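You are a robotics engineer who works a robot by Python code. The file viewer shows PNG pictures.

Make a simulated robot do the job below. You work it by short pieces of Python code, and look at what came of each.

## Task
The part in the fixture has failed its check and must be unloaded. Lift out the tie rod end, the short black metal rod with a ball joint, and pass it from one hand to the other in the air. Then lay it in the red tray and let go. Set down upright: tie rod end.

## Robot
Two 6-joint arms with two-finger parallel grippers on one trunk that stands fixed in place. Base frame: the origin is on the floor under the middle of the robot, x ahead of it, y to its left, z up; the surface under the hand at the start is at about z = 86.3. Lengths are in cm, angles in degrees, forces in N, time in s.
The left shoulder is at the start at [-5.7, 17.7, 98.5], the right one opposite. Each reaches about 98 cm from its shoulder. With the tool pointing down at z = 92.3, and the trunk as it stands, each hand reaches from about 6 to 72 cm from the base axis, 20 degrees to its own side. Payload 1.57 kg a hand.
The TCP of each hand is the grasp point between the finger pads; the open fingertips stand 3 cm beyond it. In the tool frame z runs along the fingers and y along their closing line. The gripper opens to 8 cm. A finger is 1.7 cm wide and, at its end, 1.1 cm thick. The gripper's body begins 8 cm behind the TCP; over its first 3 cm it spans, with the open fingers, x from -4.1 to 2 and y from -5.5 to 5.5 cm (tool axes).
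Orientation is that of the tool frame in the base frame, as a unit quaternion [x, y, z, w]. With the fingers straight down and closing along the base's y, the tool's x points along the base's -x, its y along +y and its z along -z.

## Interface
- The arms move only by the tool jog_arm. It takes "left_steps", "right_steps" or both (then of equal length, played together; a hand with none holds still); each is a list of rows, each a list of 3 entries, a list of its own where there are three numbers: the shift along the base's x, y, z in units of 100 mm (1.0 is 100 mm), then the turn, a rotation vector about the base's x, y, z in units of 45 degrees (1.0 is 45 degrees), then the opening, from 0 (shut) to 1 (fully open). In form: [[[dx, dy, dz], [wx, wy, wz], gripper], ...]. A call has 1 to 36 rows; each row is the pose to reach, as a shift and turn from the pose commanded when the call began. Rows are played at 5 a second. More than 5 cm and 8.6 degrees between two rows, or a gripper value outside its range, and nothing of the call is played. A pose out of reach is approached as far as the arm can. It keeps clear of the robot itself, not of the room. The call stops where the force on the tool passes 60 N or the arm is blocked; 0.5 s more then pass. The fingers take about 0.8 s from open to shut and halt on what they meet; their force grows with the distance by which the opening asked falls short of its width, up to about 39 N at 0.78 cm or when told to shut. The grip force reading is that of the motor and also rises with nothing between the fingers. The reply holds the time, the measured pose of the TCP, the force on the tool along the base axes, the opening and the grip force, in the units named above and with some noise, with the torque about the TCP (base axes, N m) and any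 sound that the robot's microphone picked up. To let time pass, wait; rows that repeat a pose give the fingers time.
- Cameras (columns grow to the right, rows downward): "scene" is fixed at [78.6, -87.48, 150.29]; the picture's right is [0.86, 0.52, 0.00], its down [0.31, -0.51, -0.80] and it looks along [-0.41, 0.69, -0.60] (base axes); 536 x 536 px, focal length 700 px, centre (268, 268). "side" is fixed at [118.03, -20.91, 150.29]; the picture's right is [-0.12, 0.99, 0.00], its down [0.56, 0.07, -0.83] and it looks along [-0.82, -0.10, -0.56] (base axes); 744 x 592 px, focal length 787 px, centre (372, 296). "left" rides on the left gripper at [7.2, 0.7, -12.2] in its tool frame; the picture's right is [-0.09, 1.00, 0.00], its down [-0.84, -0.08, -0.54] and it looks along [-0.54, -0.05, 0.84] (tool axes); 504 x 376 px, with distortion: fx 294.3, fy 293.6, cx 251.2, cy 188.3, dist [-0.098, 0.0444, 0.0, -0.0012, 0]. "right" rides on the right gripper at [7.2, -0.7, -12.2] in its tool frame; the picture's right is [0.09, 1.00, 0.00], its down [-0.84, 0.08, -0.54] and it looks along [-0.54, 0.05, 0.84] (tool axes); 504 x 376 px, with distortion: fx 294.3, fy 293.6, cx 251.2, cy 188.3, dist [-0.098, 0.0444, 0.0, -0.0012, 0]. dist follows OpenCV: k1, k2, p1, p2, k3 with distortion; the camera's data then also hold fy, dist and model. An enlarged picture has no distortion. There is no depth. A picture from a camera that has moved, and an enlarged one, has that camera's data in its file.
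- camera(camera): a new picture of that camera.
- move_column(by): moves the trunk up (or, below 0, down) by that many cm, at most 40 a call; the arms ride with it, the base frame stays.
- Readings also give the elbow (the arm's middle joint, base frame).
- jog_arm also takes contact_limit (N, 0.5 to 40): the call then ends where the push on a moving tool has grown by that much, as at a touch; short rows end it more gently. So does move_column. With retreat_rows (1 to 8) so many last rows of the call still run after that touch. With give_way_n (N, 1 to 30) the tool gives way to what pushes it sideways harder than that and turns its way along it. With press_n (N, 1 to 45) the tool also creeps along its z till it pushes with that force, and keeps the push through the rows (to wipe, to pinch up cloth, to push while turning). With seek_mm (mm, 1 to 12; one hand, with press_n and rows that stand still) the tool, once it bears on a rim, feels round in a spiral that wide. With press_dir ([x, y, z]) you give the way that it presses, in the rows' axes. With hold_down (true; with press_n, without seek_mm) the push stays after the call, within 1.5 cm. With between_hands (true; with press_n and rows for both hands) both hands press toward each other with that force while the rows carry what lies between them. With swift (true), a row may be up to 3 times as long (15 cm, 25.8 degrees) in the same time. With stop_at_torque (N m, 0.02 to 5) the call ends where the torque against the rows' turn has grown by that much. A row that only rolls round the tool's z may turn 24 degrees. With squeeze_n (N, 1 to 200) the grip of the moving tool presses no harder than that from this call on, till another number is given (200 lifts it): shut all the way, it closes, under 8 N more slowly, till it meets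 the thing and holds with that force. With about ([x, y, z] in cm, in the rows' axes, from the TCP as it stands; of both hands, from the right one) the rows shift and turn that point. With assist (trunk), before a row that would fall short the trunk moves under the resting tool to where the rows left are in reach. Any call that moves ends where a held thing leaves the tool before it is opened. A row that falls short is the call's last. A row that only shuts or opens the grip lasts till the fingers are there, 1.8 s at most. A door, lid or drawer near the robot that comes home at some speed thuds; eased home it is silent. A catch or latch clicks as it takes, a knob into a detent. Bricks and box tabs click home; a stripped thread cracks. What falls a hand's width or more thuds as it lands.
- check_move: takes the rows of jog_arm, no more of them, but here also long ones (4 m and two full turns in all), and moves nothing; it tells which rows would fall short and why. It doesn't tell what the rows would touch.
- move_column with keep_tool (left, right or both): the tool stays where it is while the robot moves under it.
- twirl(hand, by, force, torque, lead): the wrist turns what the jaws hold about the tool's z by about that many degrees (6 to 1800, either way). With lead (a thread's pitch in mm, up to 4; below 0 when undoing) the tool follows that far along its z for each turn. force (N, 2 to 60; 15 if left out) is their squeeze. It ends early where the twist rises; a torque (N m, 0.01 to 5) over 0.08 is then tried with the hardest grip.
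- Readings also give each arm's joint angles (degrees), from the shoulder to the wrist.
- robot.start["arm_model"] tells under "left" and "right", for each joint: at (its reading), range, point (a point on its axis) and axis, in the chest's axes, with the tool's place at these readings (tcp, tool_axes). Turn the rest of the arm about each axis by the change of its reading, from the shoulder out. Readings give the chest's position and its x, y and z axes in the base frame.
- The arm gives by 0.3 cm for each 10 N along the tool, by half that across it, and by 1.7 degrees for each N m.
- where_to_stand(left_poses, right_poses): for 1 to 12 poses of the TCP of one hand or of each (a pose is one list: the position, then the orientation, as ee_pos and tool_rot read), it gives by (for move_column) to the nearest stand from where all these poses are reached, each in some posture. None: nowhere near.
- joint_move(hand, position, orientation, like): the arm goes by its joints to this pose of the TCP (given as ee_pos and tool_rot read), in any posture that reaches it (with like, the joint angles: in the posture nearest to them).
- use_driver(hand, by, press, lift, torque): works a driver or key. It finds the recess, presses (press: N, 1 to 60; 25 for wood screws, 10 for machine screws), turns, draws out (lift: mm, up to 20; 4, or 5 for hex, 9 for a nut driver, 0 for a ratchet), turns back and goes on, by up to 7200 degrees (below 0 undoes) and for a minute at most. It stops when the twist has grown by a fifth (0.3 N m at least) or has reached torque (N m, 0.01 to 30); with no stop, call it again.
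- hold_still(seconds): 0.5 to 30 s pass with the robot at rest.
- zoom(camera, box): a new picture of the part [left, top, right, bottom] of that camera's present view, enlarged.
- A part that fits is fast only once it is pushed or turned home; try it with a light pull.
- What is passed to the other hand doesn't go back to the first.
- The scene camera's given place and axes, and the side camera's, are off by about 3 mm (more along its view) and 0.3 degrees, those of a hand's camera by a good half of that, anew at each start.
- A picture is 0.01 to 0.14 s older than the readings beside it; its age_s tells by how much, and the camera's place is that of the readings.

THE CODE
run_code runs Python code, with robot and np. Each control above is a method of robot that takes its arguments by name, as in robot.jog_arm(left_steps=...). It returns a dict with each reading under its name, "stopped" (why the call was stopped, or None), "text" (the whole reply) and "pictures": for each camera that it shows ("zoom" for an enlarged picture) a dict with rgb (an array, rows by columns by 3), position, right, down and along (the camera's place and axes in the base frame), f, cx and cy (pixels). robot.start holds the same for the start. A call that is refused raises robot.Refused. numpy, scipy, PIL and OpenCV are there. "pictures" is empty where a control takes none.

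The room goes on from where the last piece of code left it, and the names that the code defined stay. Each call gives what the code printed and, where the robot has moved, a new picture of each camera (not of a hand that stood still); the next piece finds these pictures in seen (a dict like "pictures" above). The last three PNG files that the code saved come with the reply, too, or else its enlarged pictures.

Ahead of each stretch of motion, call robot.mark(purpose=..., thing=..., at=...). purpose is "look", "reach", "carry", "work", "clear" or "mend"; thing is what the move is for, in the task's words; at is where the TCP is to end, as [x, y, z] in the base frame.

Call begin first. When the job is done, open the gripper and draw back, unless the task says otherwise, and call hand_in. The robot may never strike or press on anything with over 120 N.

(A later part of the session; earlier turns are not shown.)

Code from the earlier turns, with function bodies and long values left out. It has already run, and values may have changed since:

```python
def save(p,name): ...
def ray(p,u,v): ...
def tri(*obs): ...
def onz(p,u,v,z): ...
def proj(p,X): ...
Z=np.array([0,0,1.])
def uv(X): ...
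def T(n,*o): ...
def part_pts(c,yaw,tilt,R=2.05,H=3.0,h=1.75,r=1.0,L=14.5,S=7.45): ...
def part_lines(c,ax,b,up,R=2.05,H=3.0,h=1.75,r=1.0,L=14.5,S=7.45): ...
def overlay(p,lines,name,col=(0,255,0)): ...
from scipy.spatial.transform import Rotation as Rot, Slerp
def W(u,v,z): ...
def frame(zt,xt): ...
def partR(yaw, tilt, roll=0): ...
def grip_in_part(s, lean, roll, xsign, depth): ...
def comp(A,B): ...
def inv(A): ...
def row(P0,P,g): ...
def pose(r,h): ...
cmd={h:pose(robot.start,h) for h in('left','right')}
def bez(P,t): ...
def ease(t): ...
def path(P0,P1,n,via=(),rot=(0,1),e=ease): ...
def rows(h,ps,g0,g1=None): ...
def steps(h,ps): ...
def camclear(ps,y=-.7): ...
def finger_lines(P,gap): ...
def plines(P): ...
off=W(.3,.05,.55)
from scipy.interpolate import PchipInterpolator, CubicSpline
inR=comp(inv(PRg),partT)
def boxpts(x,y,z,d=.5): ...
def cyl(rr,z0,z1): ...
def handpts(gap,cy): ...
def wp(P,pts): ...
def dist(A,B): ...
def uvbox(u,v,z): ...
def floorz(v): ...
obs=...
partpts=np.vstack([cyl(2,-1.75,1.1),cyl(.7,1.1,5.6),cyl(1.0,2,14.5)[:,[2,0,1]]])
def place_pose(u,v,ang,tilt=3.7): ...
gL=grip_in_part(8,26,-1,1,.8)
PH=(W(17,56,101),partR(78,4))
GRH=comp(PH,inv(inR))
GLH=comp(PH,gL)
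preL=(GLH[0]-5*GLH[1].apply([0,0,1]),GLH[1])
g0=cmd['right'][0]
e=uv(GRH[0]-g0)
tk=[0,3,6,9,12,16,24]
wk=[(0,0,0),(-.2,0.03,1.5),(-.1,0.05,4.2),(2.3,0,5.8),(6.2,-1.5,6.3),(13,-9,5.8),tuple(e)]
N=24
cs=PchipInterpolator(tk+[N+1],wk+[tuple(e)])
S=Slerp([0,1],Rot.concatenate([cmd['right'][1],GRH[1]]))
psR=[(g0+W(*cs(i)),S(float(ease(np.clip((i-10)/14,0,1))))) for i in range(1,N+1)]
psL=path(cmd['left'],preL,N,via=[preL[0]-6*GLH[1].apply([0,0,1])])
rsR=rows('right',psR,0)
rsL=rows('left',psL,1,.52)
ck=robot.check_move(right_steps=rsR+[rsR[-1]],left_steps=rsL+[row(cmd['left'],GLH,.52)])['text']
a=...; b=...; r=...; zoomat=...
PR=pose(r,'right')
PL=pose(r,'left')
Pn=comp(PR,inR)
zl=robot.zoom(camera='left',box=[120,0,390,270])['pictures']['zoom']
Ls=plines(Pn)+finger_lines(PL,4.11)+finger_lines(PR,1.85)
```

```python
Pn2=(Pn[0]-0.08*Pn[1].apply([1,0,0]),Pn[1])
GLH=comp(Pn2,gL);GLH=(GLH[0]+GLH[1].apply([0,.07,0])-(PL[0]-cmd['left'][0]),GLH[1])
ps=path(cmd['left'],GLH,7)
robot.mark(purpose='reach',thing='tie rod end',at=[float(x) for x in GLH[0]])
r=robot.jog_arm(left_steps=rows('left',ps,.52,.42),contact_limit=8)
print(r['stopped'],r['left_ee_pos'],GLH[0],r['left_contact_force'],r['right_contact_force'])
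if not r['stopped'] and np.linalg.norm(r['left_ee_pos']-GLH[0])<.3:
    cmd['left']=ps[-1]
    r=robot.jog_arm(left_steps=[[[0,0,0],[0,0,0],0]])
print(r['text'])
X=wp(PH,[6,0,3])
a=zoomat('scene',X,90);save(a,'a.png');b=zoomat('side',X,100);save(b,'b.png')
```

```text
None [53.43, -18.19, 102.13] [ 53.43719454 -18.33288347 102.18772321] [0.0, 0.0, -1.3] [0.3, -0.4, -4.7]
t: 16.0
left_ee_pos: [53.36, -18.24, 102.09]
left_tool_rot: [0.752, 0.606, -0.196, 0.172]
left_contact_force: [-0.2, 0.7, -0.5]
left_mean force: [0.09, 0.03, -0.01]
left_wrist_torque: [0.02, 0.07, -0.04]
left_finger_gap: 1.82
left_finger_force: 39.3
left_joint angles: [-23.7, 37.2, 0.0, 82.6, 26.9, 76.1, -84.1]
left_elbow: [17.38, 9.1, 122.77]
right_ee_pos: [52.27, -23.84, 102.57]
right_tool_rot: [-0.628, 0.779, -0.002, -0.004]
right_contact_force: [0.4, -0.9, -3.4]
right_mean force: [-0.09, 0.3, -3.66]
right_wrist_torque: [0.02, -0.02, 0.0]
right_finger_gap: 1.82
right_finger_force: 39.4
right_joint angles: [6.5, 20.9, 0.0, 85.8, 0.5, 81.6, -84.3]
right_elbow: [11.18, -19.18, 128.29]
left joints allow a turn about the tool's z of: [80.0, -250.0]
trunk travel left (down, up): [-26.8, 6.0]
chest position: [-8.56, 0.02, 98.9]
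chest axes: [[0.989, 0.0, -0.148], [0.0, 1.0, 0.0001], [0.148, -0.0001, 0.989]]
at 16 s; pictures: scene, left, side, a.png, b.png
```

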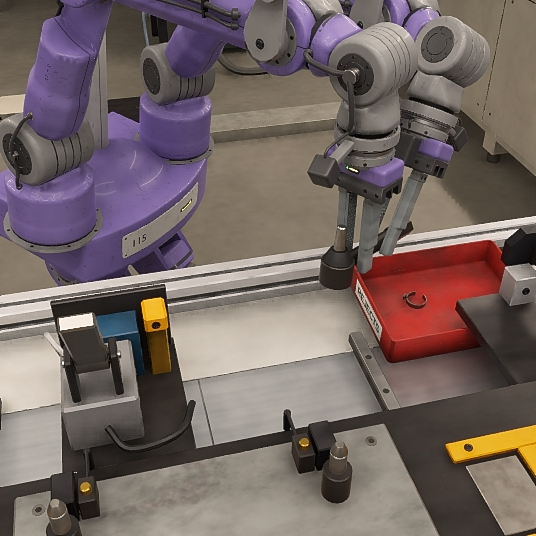

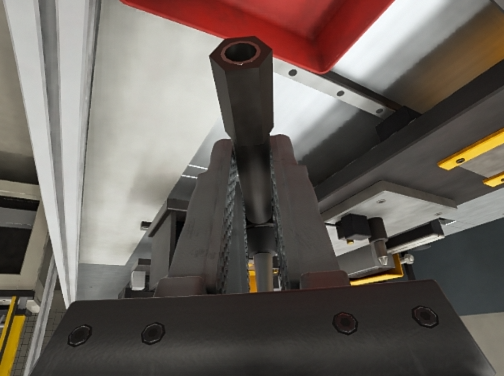

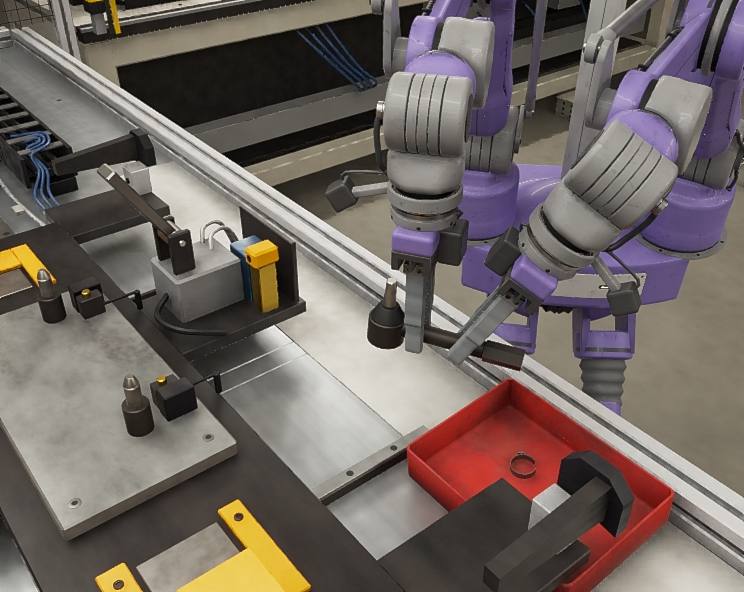

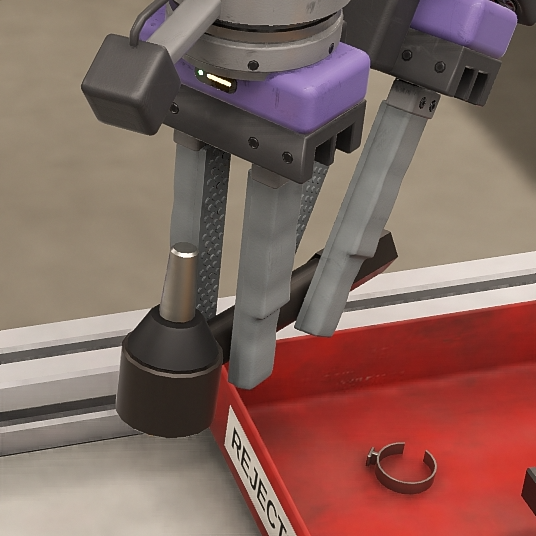

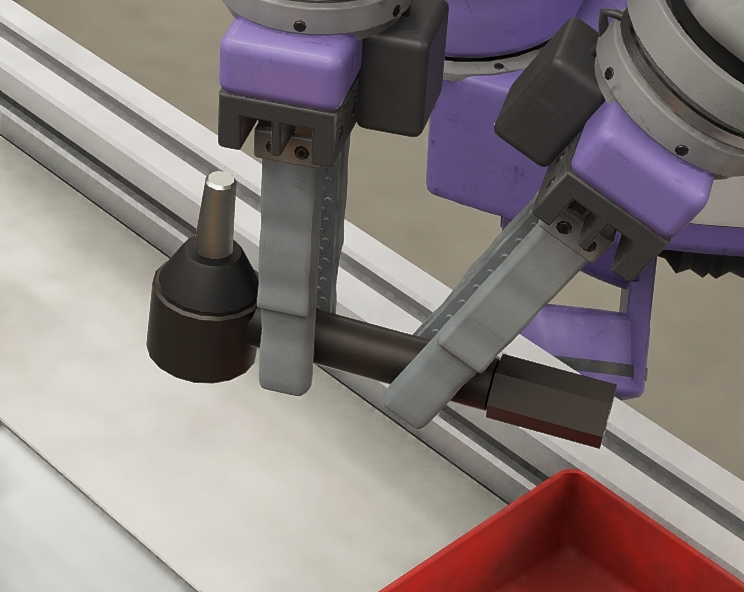

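```python
PL=pose(r,'left');inL=comp(inv(PL),Pn2);lc0=seen['left']
axw=Pn[1].apply([1,0,0]);axw[2]=0
back=(cmd['right'][0]-13*axw+np.array([-6,0,9]),cmd['right'][1])
ps=path(cmd['right'],back,11,via=[cmd['right'][0]-3*axw+5*Z,cmd['right'][0]-8*axw+8.5*Z])
print([dist(wp(p,handpts(6,-.7)),wp(Pn2,partpts)) for p in ps],[dist(wp(p,handpts(6,-.7)),wp(PL,handpts(1.9,.7))) for p in ps])
rs=[[[0,0,0],[0,0,0],.8]]+rows('right',ps,.8,1)
ck=robot.check_move(right_steps=rs)['text'];print(ck)
if ck.startswith('every row'):
    robot.mark(purpose='clear',thing='tie rod end',at=[float(x) for x in back[0]])
    r=robot.jog_arm(right_steps=rs);print(r['text'])
    if not r['stopped']: cmd['right']=ps[-1]
    a=zoomat('scene',X,90);save(a,'a.png');b=zoomat('side',X,100);save(b,'b.png')
    lc=robot.camera(camera='left')['pictures']['left'];save(lc,'c.png')
```

```text
[1.6, 1.27, 1.1, 2.26, 2.2, 3.08, 4.72, 6.67, 8.4, 9.65, 10.13] [2.34, 3.06, 4.49, 6.43, 8.64, 10.98, 13.26, 15.31, 16.97, 18.12, 18.55]
every row is in reach
t: 19.2
left_ee_pos: [53.33, -18.31, 102.17]
left_tool_rot: [0.751, 0.607, -0.195, 0.171]
left_contact_force: [-0.1, 0.1, 0.5]
left_wrist_torque: [0.22, -0.06, 0.01]
left_finger_gap: 1.82
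left_finger_force: 39.2
left_joint angles: [-23.8, 37.2, 0.0, 82.7, 26.5, 76.1, -83.9]
left_elbow: [17.0, 9.29, 122.66]
right_ee_pos: [43.56, -36.61, 111.46]
right_tool_rot: [-0.628, 0.779, 0.0, -0.003]
right_contact_force: [0.6, 0.9, -0.9]
right_wrist_torque: [-0.02, 0.0, -0.02]
right_finger_gap: 7.87
right_finger_force: 0.0
right_joint angles: [23.5, 11.6, 0.0, 74.8, 3.2, 82.3, -101.5]
right_elbow: [5.0, -20.44, 130.96]
right joints allow a turn about the tool's z of: [270.0, -70.0]
trunk travel left (down, up): [-26.8, 6.0]
chest position: [-8.57, 0.02, 98.9]
chest axes: [[0.989, 0.0, -0.148], [0.0, 1.0, 0.0001], [0.148, -0.0001, 0.989]]
at 19 s; pictures: scene, right, side, a.png, b.png, c.png
```

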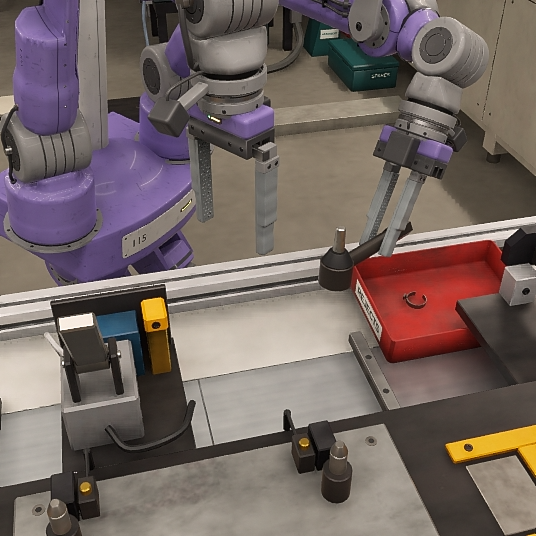

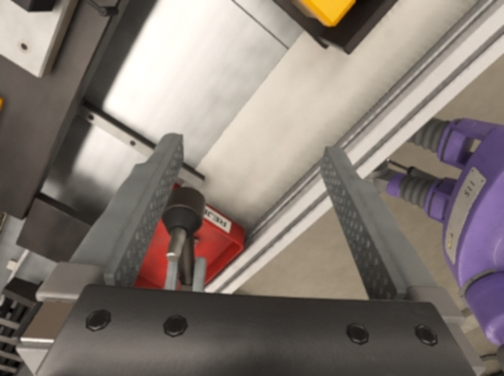

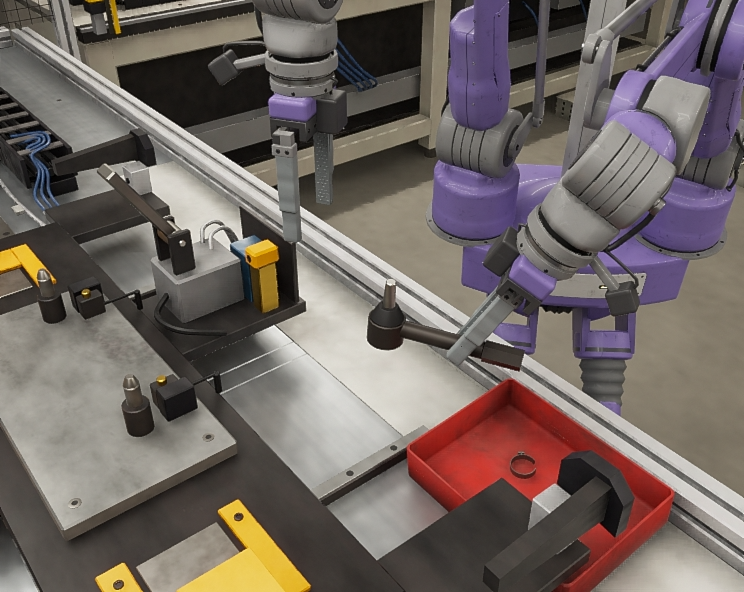

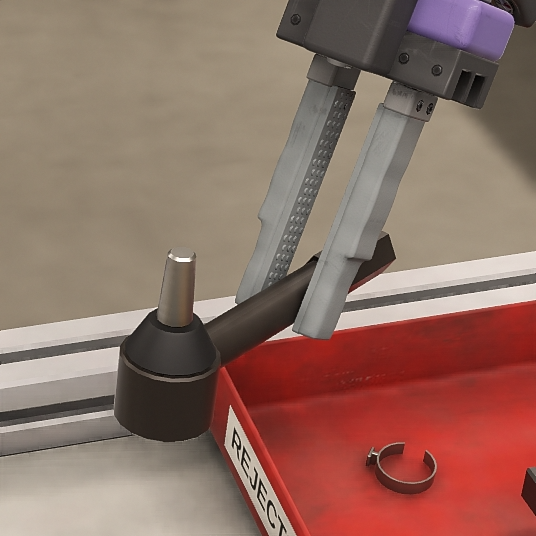

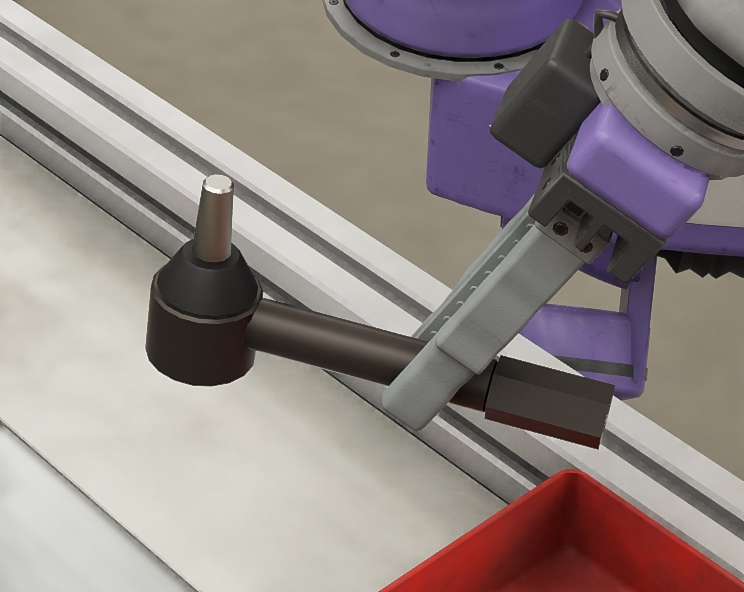

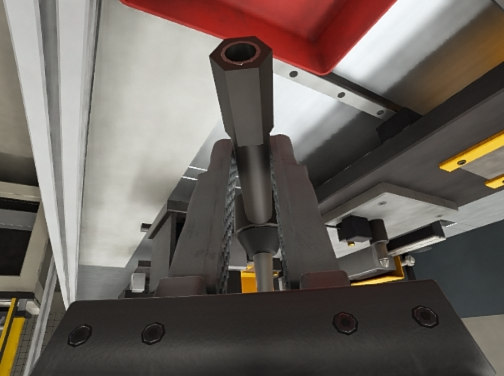

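```python
PL=pose(r,'left')
off_old=off.copy();off=W(0,-.05,.6)
obs={k:o+off_old-off for k,o in obs.items()}
print('bar hole',proj(lc,np.array([56.23,-25.77,88.34])-off),'seen (293,74)')
T('stud',(a,182,253),(b,217,182));print(uv(wp(comp(PL,inL),[0,0,5.58])+off))
PF=place_pose(30.3,54.2,33)
GF=comp(PF,inv(inL));hov=(GF[0]+1.5*Z,GF[1])
ps=path(cmd['left'],hov,16,via=[GF[0]+W(-1.5,0,13.5),GF[0]+W(0,0,11)])
for k,o in obs.items():
    print(k,min(dist(wp(p,handpts(1.9,.7)),o) for p in ps),min(dist(wp(comp(p,inL),partpts),o) for p in ps))
ok=all(min(dist(np.vstack([wp(p,handpts(1.9,.7)),wp(comp(p,inL),partpts)]),o) for p in ps)>1.2 for o in obs.values())
rs=rows('left',ps,0);ck=robot.check_move(left_steps=rs)['text'];print(ck,steps('left',ps),ok)
if ok and ck.startswith('every row'):
    robot.mark(purpose='carry',thing='tie rod end',at=[float(x) for x in GF[0]])
    r=robot.jog_arm(left_steps=rs);print(r['text']);print(hov[0])
    if not r['stopped']: cmd['left']=ps[-1]
    X=wp(PF,[6,0,3])
    a=robot.zoom(camera='scene',box=[346,200,536,390])['pictures']['zoom'];save(a,'a.png');b=robot.zoom(camera='side',box=[400,370,680,592])['pictures']['zoom'];save(b,'b.png')
```

```text
bar hole [295.86395575  73.11067145] seen (293,74)
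stud [ 51.63 -26.82 106.95] [0.02, 0.02] uvz [ 17.25  55.56 106.95]
[ 17.21  55.58 107.15]
overhang 3.0 1.83
clamp 1.76 4.41
walls 3.07 1.81
ring 2.32 2.03
rail 4.87 4.64
every row is in reach (np.float64(1.8650778898297697), np.float64(0.5110328740996102)) True
t: 22.7
left_ee_pos: [61.78, -7.78, 91.94]
left_tool_rot: [0.75, 0.619, -0.197, 0.127]
left_contact_force: [-0.5, 0.0, -3.7]
left_wrist_torque: [0.17, -0.04, 0.02]
left_finger_gap: 1.82
left_finger_force: 39.0
left_joint angles: [-13.1, 55.3, 0.0, 83.2, 25.3, 84.5, -90.9]
left_elbow: [24.63, 11.22, 113.71]
right_ee_pos: [43.61, -36.57, 111.45]
right_tool_rot: [-0.628, 0.779, 0.0, -0.003]
right_contact_force: [-0.4, -0.1, -0.1]
right_wrist_torque: [-0.02, 0.02, 0.01]
right_finger_gap: 7.87
right_finger_force: 0.0
right_joint angles: [23.4, 11.7, 0.0, 74.8, 3.1, 82.3, -101.4]
right_elbow: [5.39, -20.35, 130.9]
left joints allow a turn about the tool's z of: [80.0, -260.0]
trunk travel left (down, up): [-26.8, 6.0]
chest position: [-8.55, 0.02, 98.91]
chest axes: [[0.989, 0.0, -0.1481], [0.0, 1.0, 0.0001], [0.1481, -0.0001, 0.989]]
[61.82636774 -7.86653875 91.85184264]
at 23 s; pictures: scene, left, side, a.png, b.png
```

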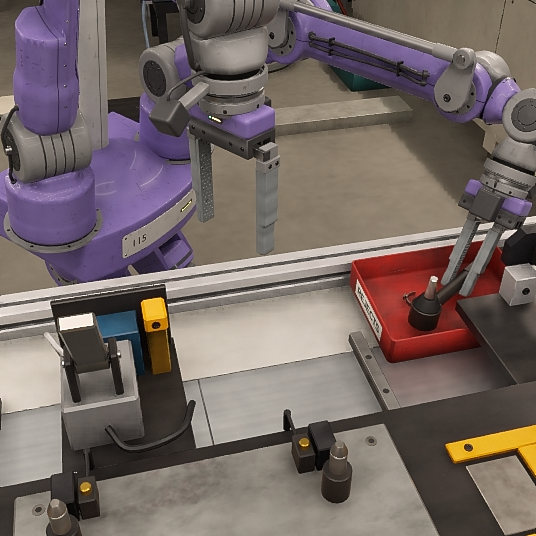

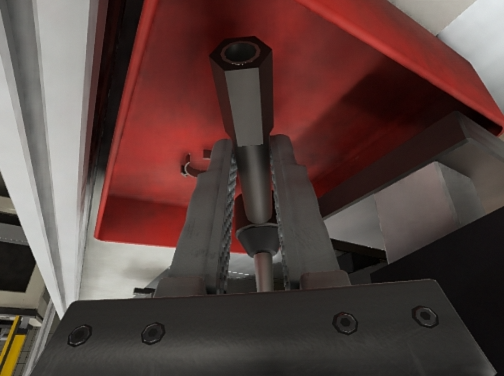

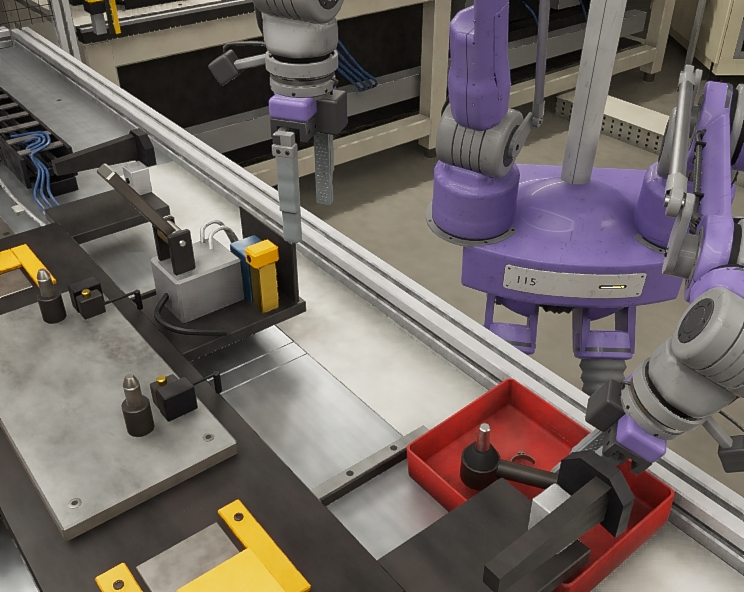

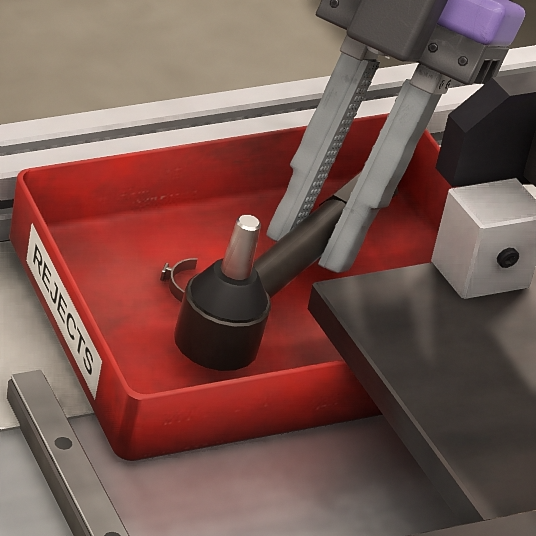

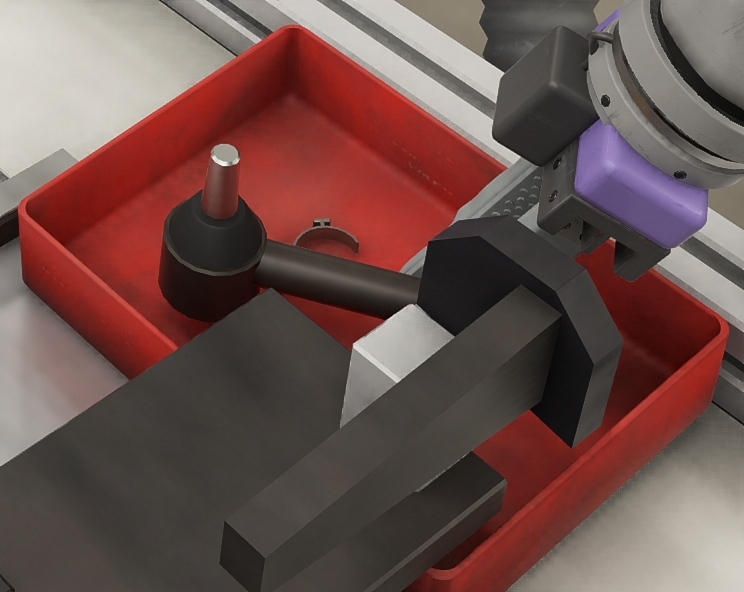

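```python
Xs=T('stud',(a,248,221),(b,225,153));print(uv(wp(PF,[0,0,5.58])+off))
dz=[.3,.65,.95,1.15,1.3,1.42,1.54,1.66,1.78,1.9,2.02,2.14,2.26]
r=robot.jog_arm(left_steps=[[[0,0,-d/10],[0,0,0],0] for d in dz],contact_limit=3.5);print(r['text']);print(GF[0])
a=robot.zoom(camera='scene',box=[346,200,536,390])['pictures']['zoom'];save(a,'a.png');b=robot.zoom(camera='side',box=[400,370,680,592])['pictures']['zoom'];save(b,'b.png')
```

```text
stud [ 60.33 -16.53  96.42] [0.09, 0.09] uvz [30.69 54.51 96.42]
[30.6  54.69 94.81]
t: 24.9
left_ee_pos: [61.81, -7.81, 90.46]
left_tool_rot: [0.749, 0.618, -0.199, 0.128]
left_contact_force: [-0.2, -0.1, -2.0]
left_wrist_torque: [0.1, -0.04, -0.02]
left_finger_gap: 1.82
left_finger_force: 39.0
left_joint angles: [-13.1, 55.5, 0.0, 85.7, 25.5, 84.6, -91.0]
left_elbow: [24.41, 11.15, 113.77]
right_ee_pos: [43.59, -36.63, 111.47]
right_tool_rot: [-0.628, 0.779, 0.0, -0.003]
right_contact_force: [-0.5, -0.8, -0.6]
right_wrist_torque: [-0.03, 0.0, -0.02]
right_finger_gap: 7.87
right_finger_force: 0.1
right_joint angles: [23.4, 11.7, 0.0, 74.8, 3.1, 82.3, -101.4]
right_elbow: [5.39, -20.35, 130.9]
left joints allow a turn about the tool's z of: [80.0, -260.0]
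trunk travel left (down, up): [-26.8, 6.0]
chest position: [-8.58, 0.04, 98.9]
chest axes: [[0.989, 0.0, -0.1479], [0.0, 1.0, -0.0001], [0.1479, 0.0001, 0.989]]
stopped in row 8 (left hand): the force on the tool changed by as much as was asked; the commanded pose now lies on the row's line, as far along as the tool got
[61.82636774 -7.86653875 90.35184264]
at 25 s; pictures: scene, left, side, a.png, b.png
```

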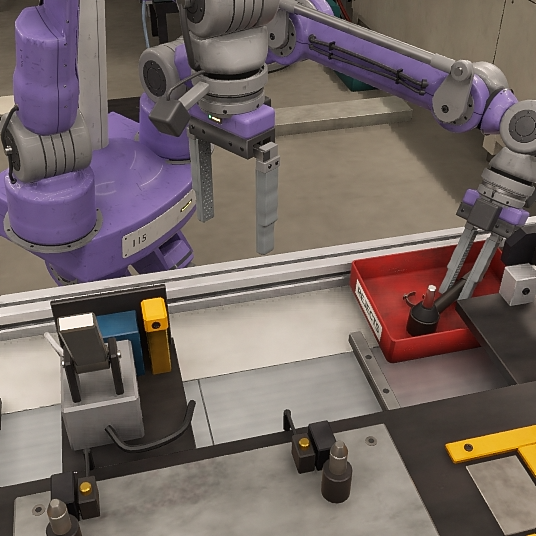

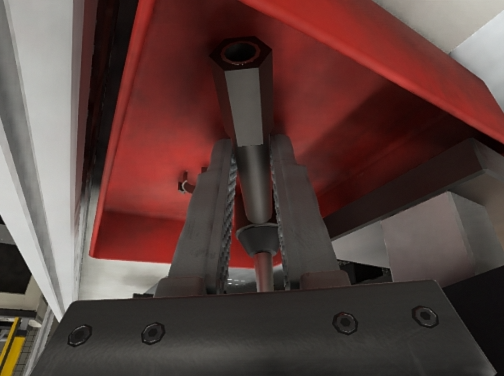

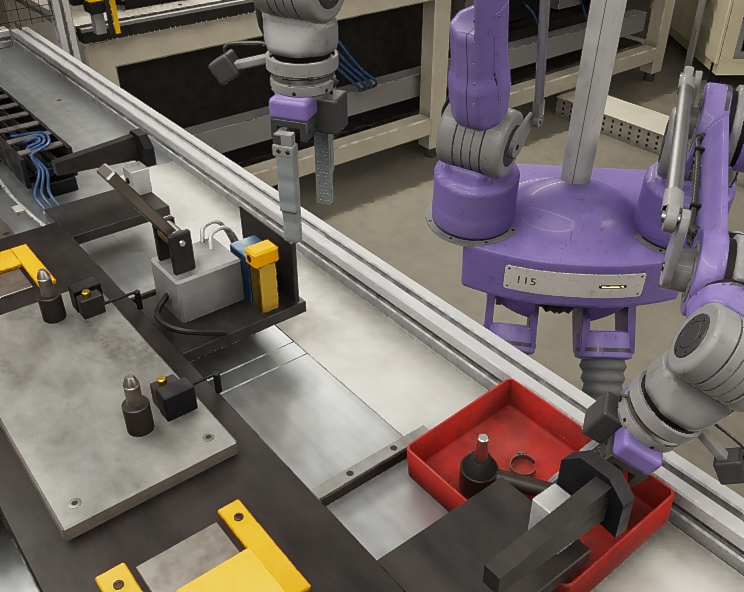

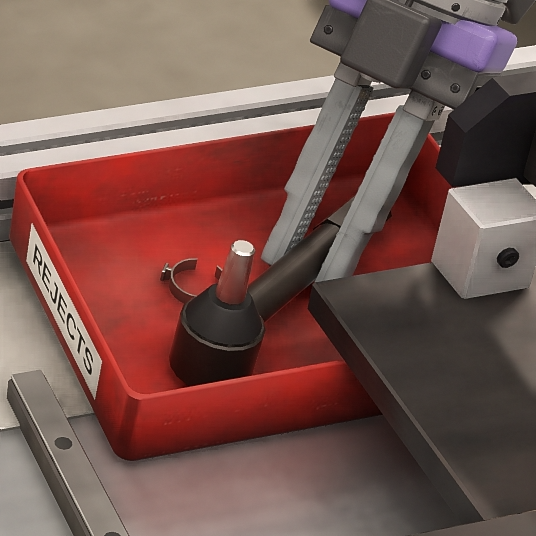

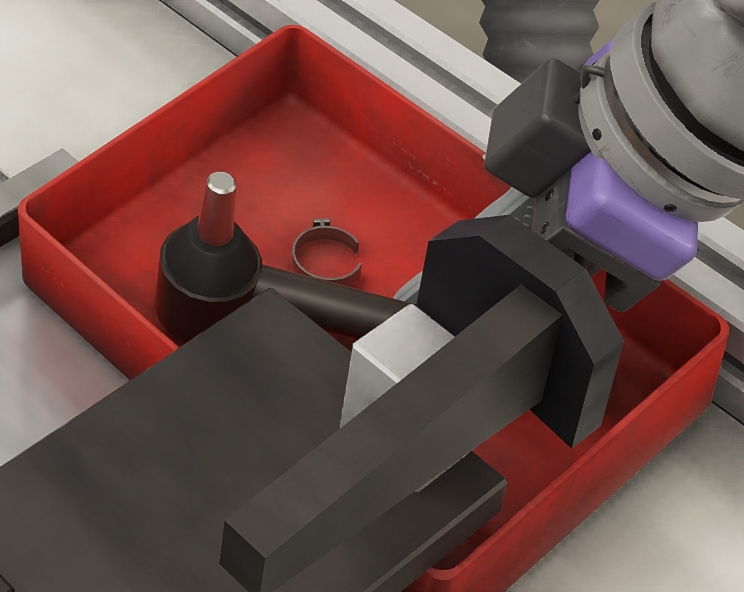

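```python
PL=pose(r,'left');cmd['left']=PL;Pp=comp(PL,inL)
up=-PL[1].apply([0,0,1.])
end=(PL[0]+W(0,-9,17),PL[1])
ps=path(PL,end,12,via=[PL[0]+3*up+4*Z,PL[0]+W(1,-4,13)])
gs=[.42+(1-.42)*float(np.clip((i-4)/5,0,1)) for i in range(len(ps))]
for k,o in {**obs,'part':wp(Pp,partpts)}.items(): print(k,min(dist(wp(p,handpts(8*g,.7)),o) for p,g in zip(ps,gs)))
rs=[[[0,0,0],[0,0,0],.42]]+[row(PL,p,g) for p,g in zip(ps,gs)]
ck=robot.check_move(left_steps=rs)['text'];print(ck)
if ck.startswith('every row'):
    robot.mark(purpose='clear',thing='tie rod end',at=[float(x) for x in end[0]])
    r=robot.jog_arm(left_steps=rs);print(r['text'])
    a=robot.zoom(camera='scene',box=[346,200,536,390])['pictures']['zoom'];save(a,'a.png');b=robot.zoom(camera='side',box=[400,370,680,592])['pictures']['zoom'];save(b,'b.png')
```

```text
overhang 2.75
clamp 1.89
walls 2.16
ring 1.65
rail 3.76
part 0.56
every row is in reach
t: 28.1
left_ee_pos: [55.32, -1.59, 107.45]
left_tool_rot: [0.749, 0.621, -0.196, 0.124]
left_contact_force: [-0.1, -0.3, 0.0]
left_wrist_torque: [-0.02, 0.01, 0.0]
left_finger_gap: 7.99
left_finger_force: 0.1
left_joint angles: [-9.4, 35.1, 0.0, 72.0, 25.2, 86.3, -94.1]
left_elbow: [17.84, 14.45, 123.75]
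right_ee_pos: [43.59, -36.64, 111.47]
right_tool_rot: [-0.628, 0.779, 0.0, -0.003]
right_contact_force: [0.3, 0.3, 0.0]
right_wrist_torque: [0.0, 0.0, 0.01]
right_finger_gap: 7.87
right_finger_force: 0.1
right_joint angles: [23.4, 11.7, 0.0, 74.8, 3.1, 82.3, -101.4]
right_elbow: [5.39, -20.35, 130.9]
left joints allow a turn about the tool's z of: [70.0, -260.0]
trunk travel left (down, up): [-26.8, 6.0]
chest position: [-8.58, 0.03, 98.9]
chest axes: [[0.989, 0.0, -0.1479], [0.0, 1.0, 0.0], [0.1479, 0.0, 0.989]]
at 28 s; pictures: scene, left, side, a.png, b.png
```

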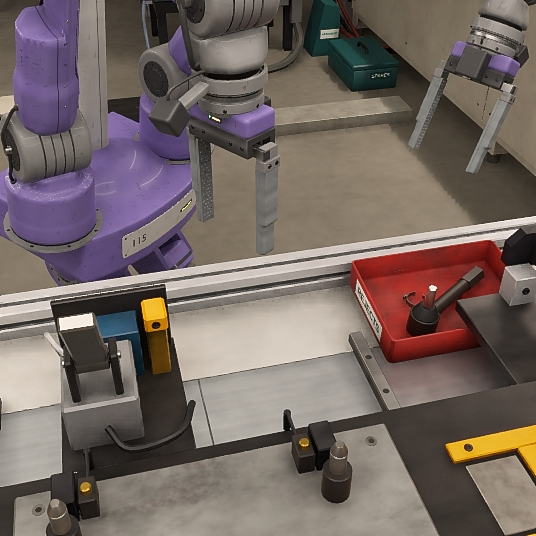

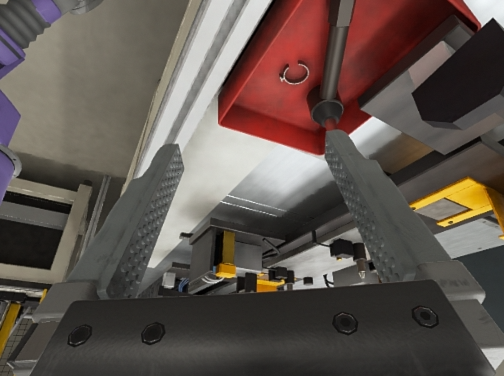

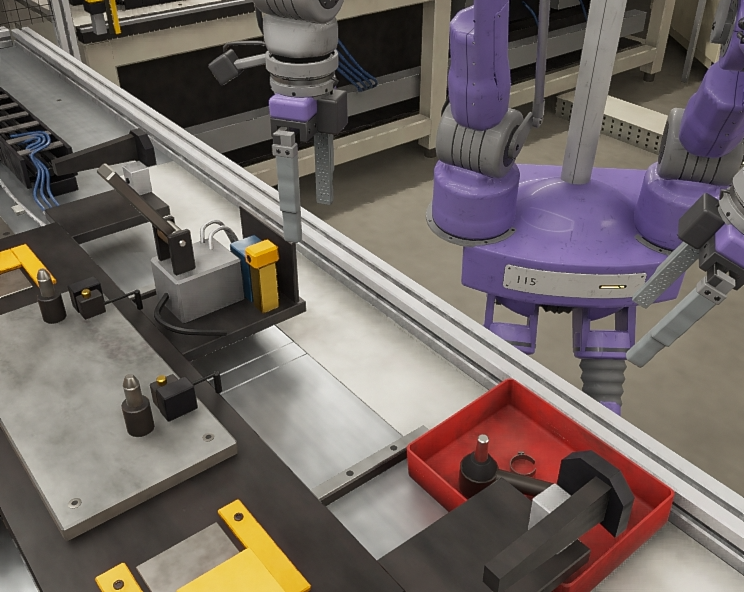

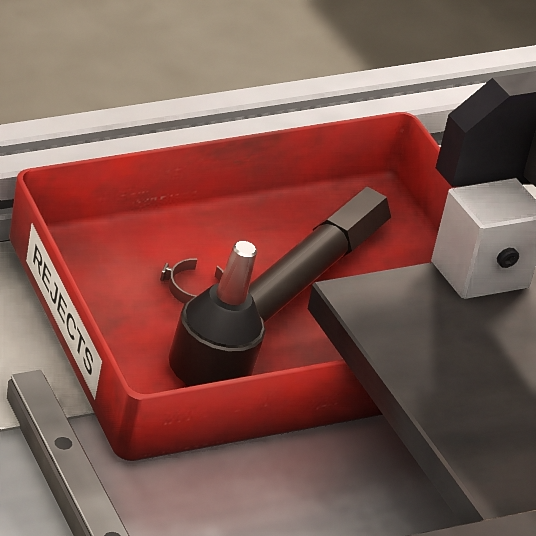

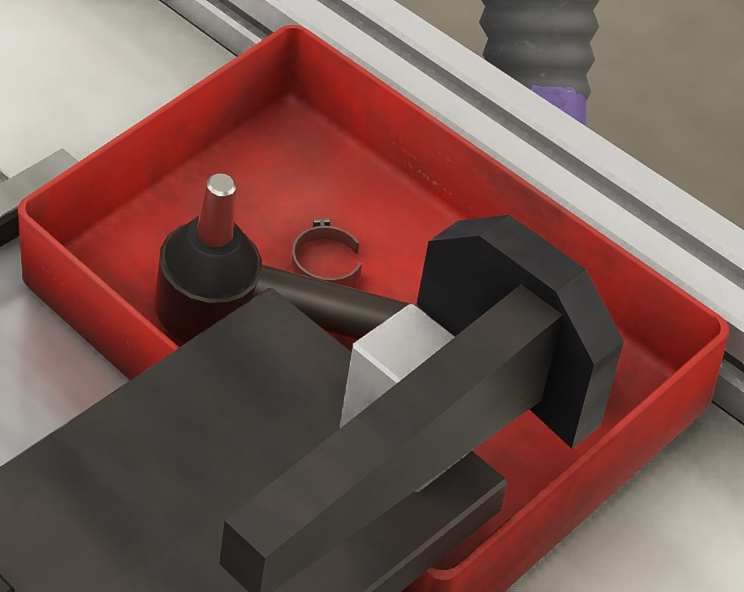

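Request:
hand_in()

```text
Handed in.
```

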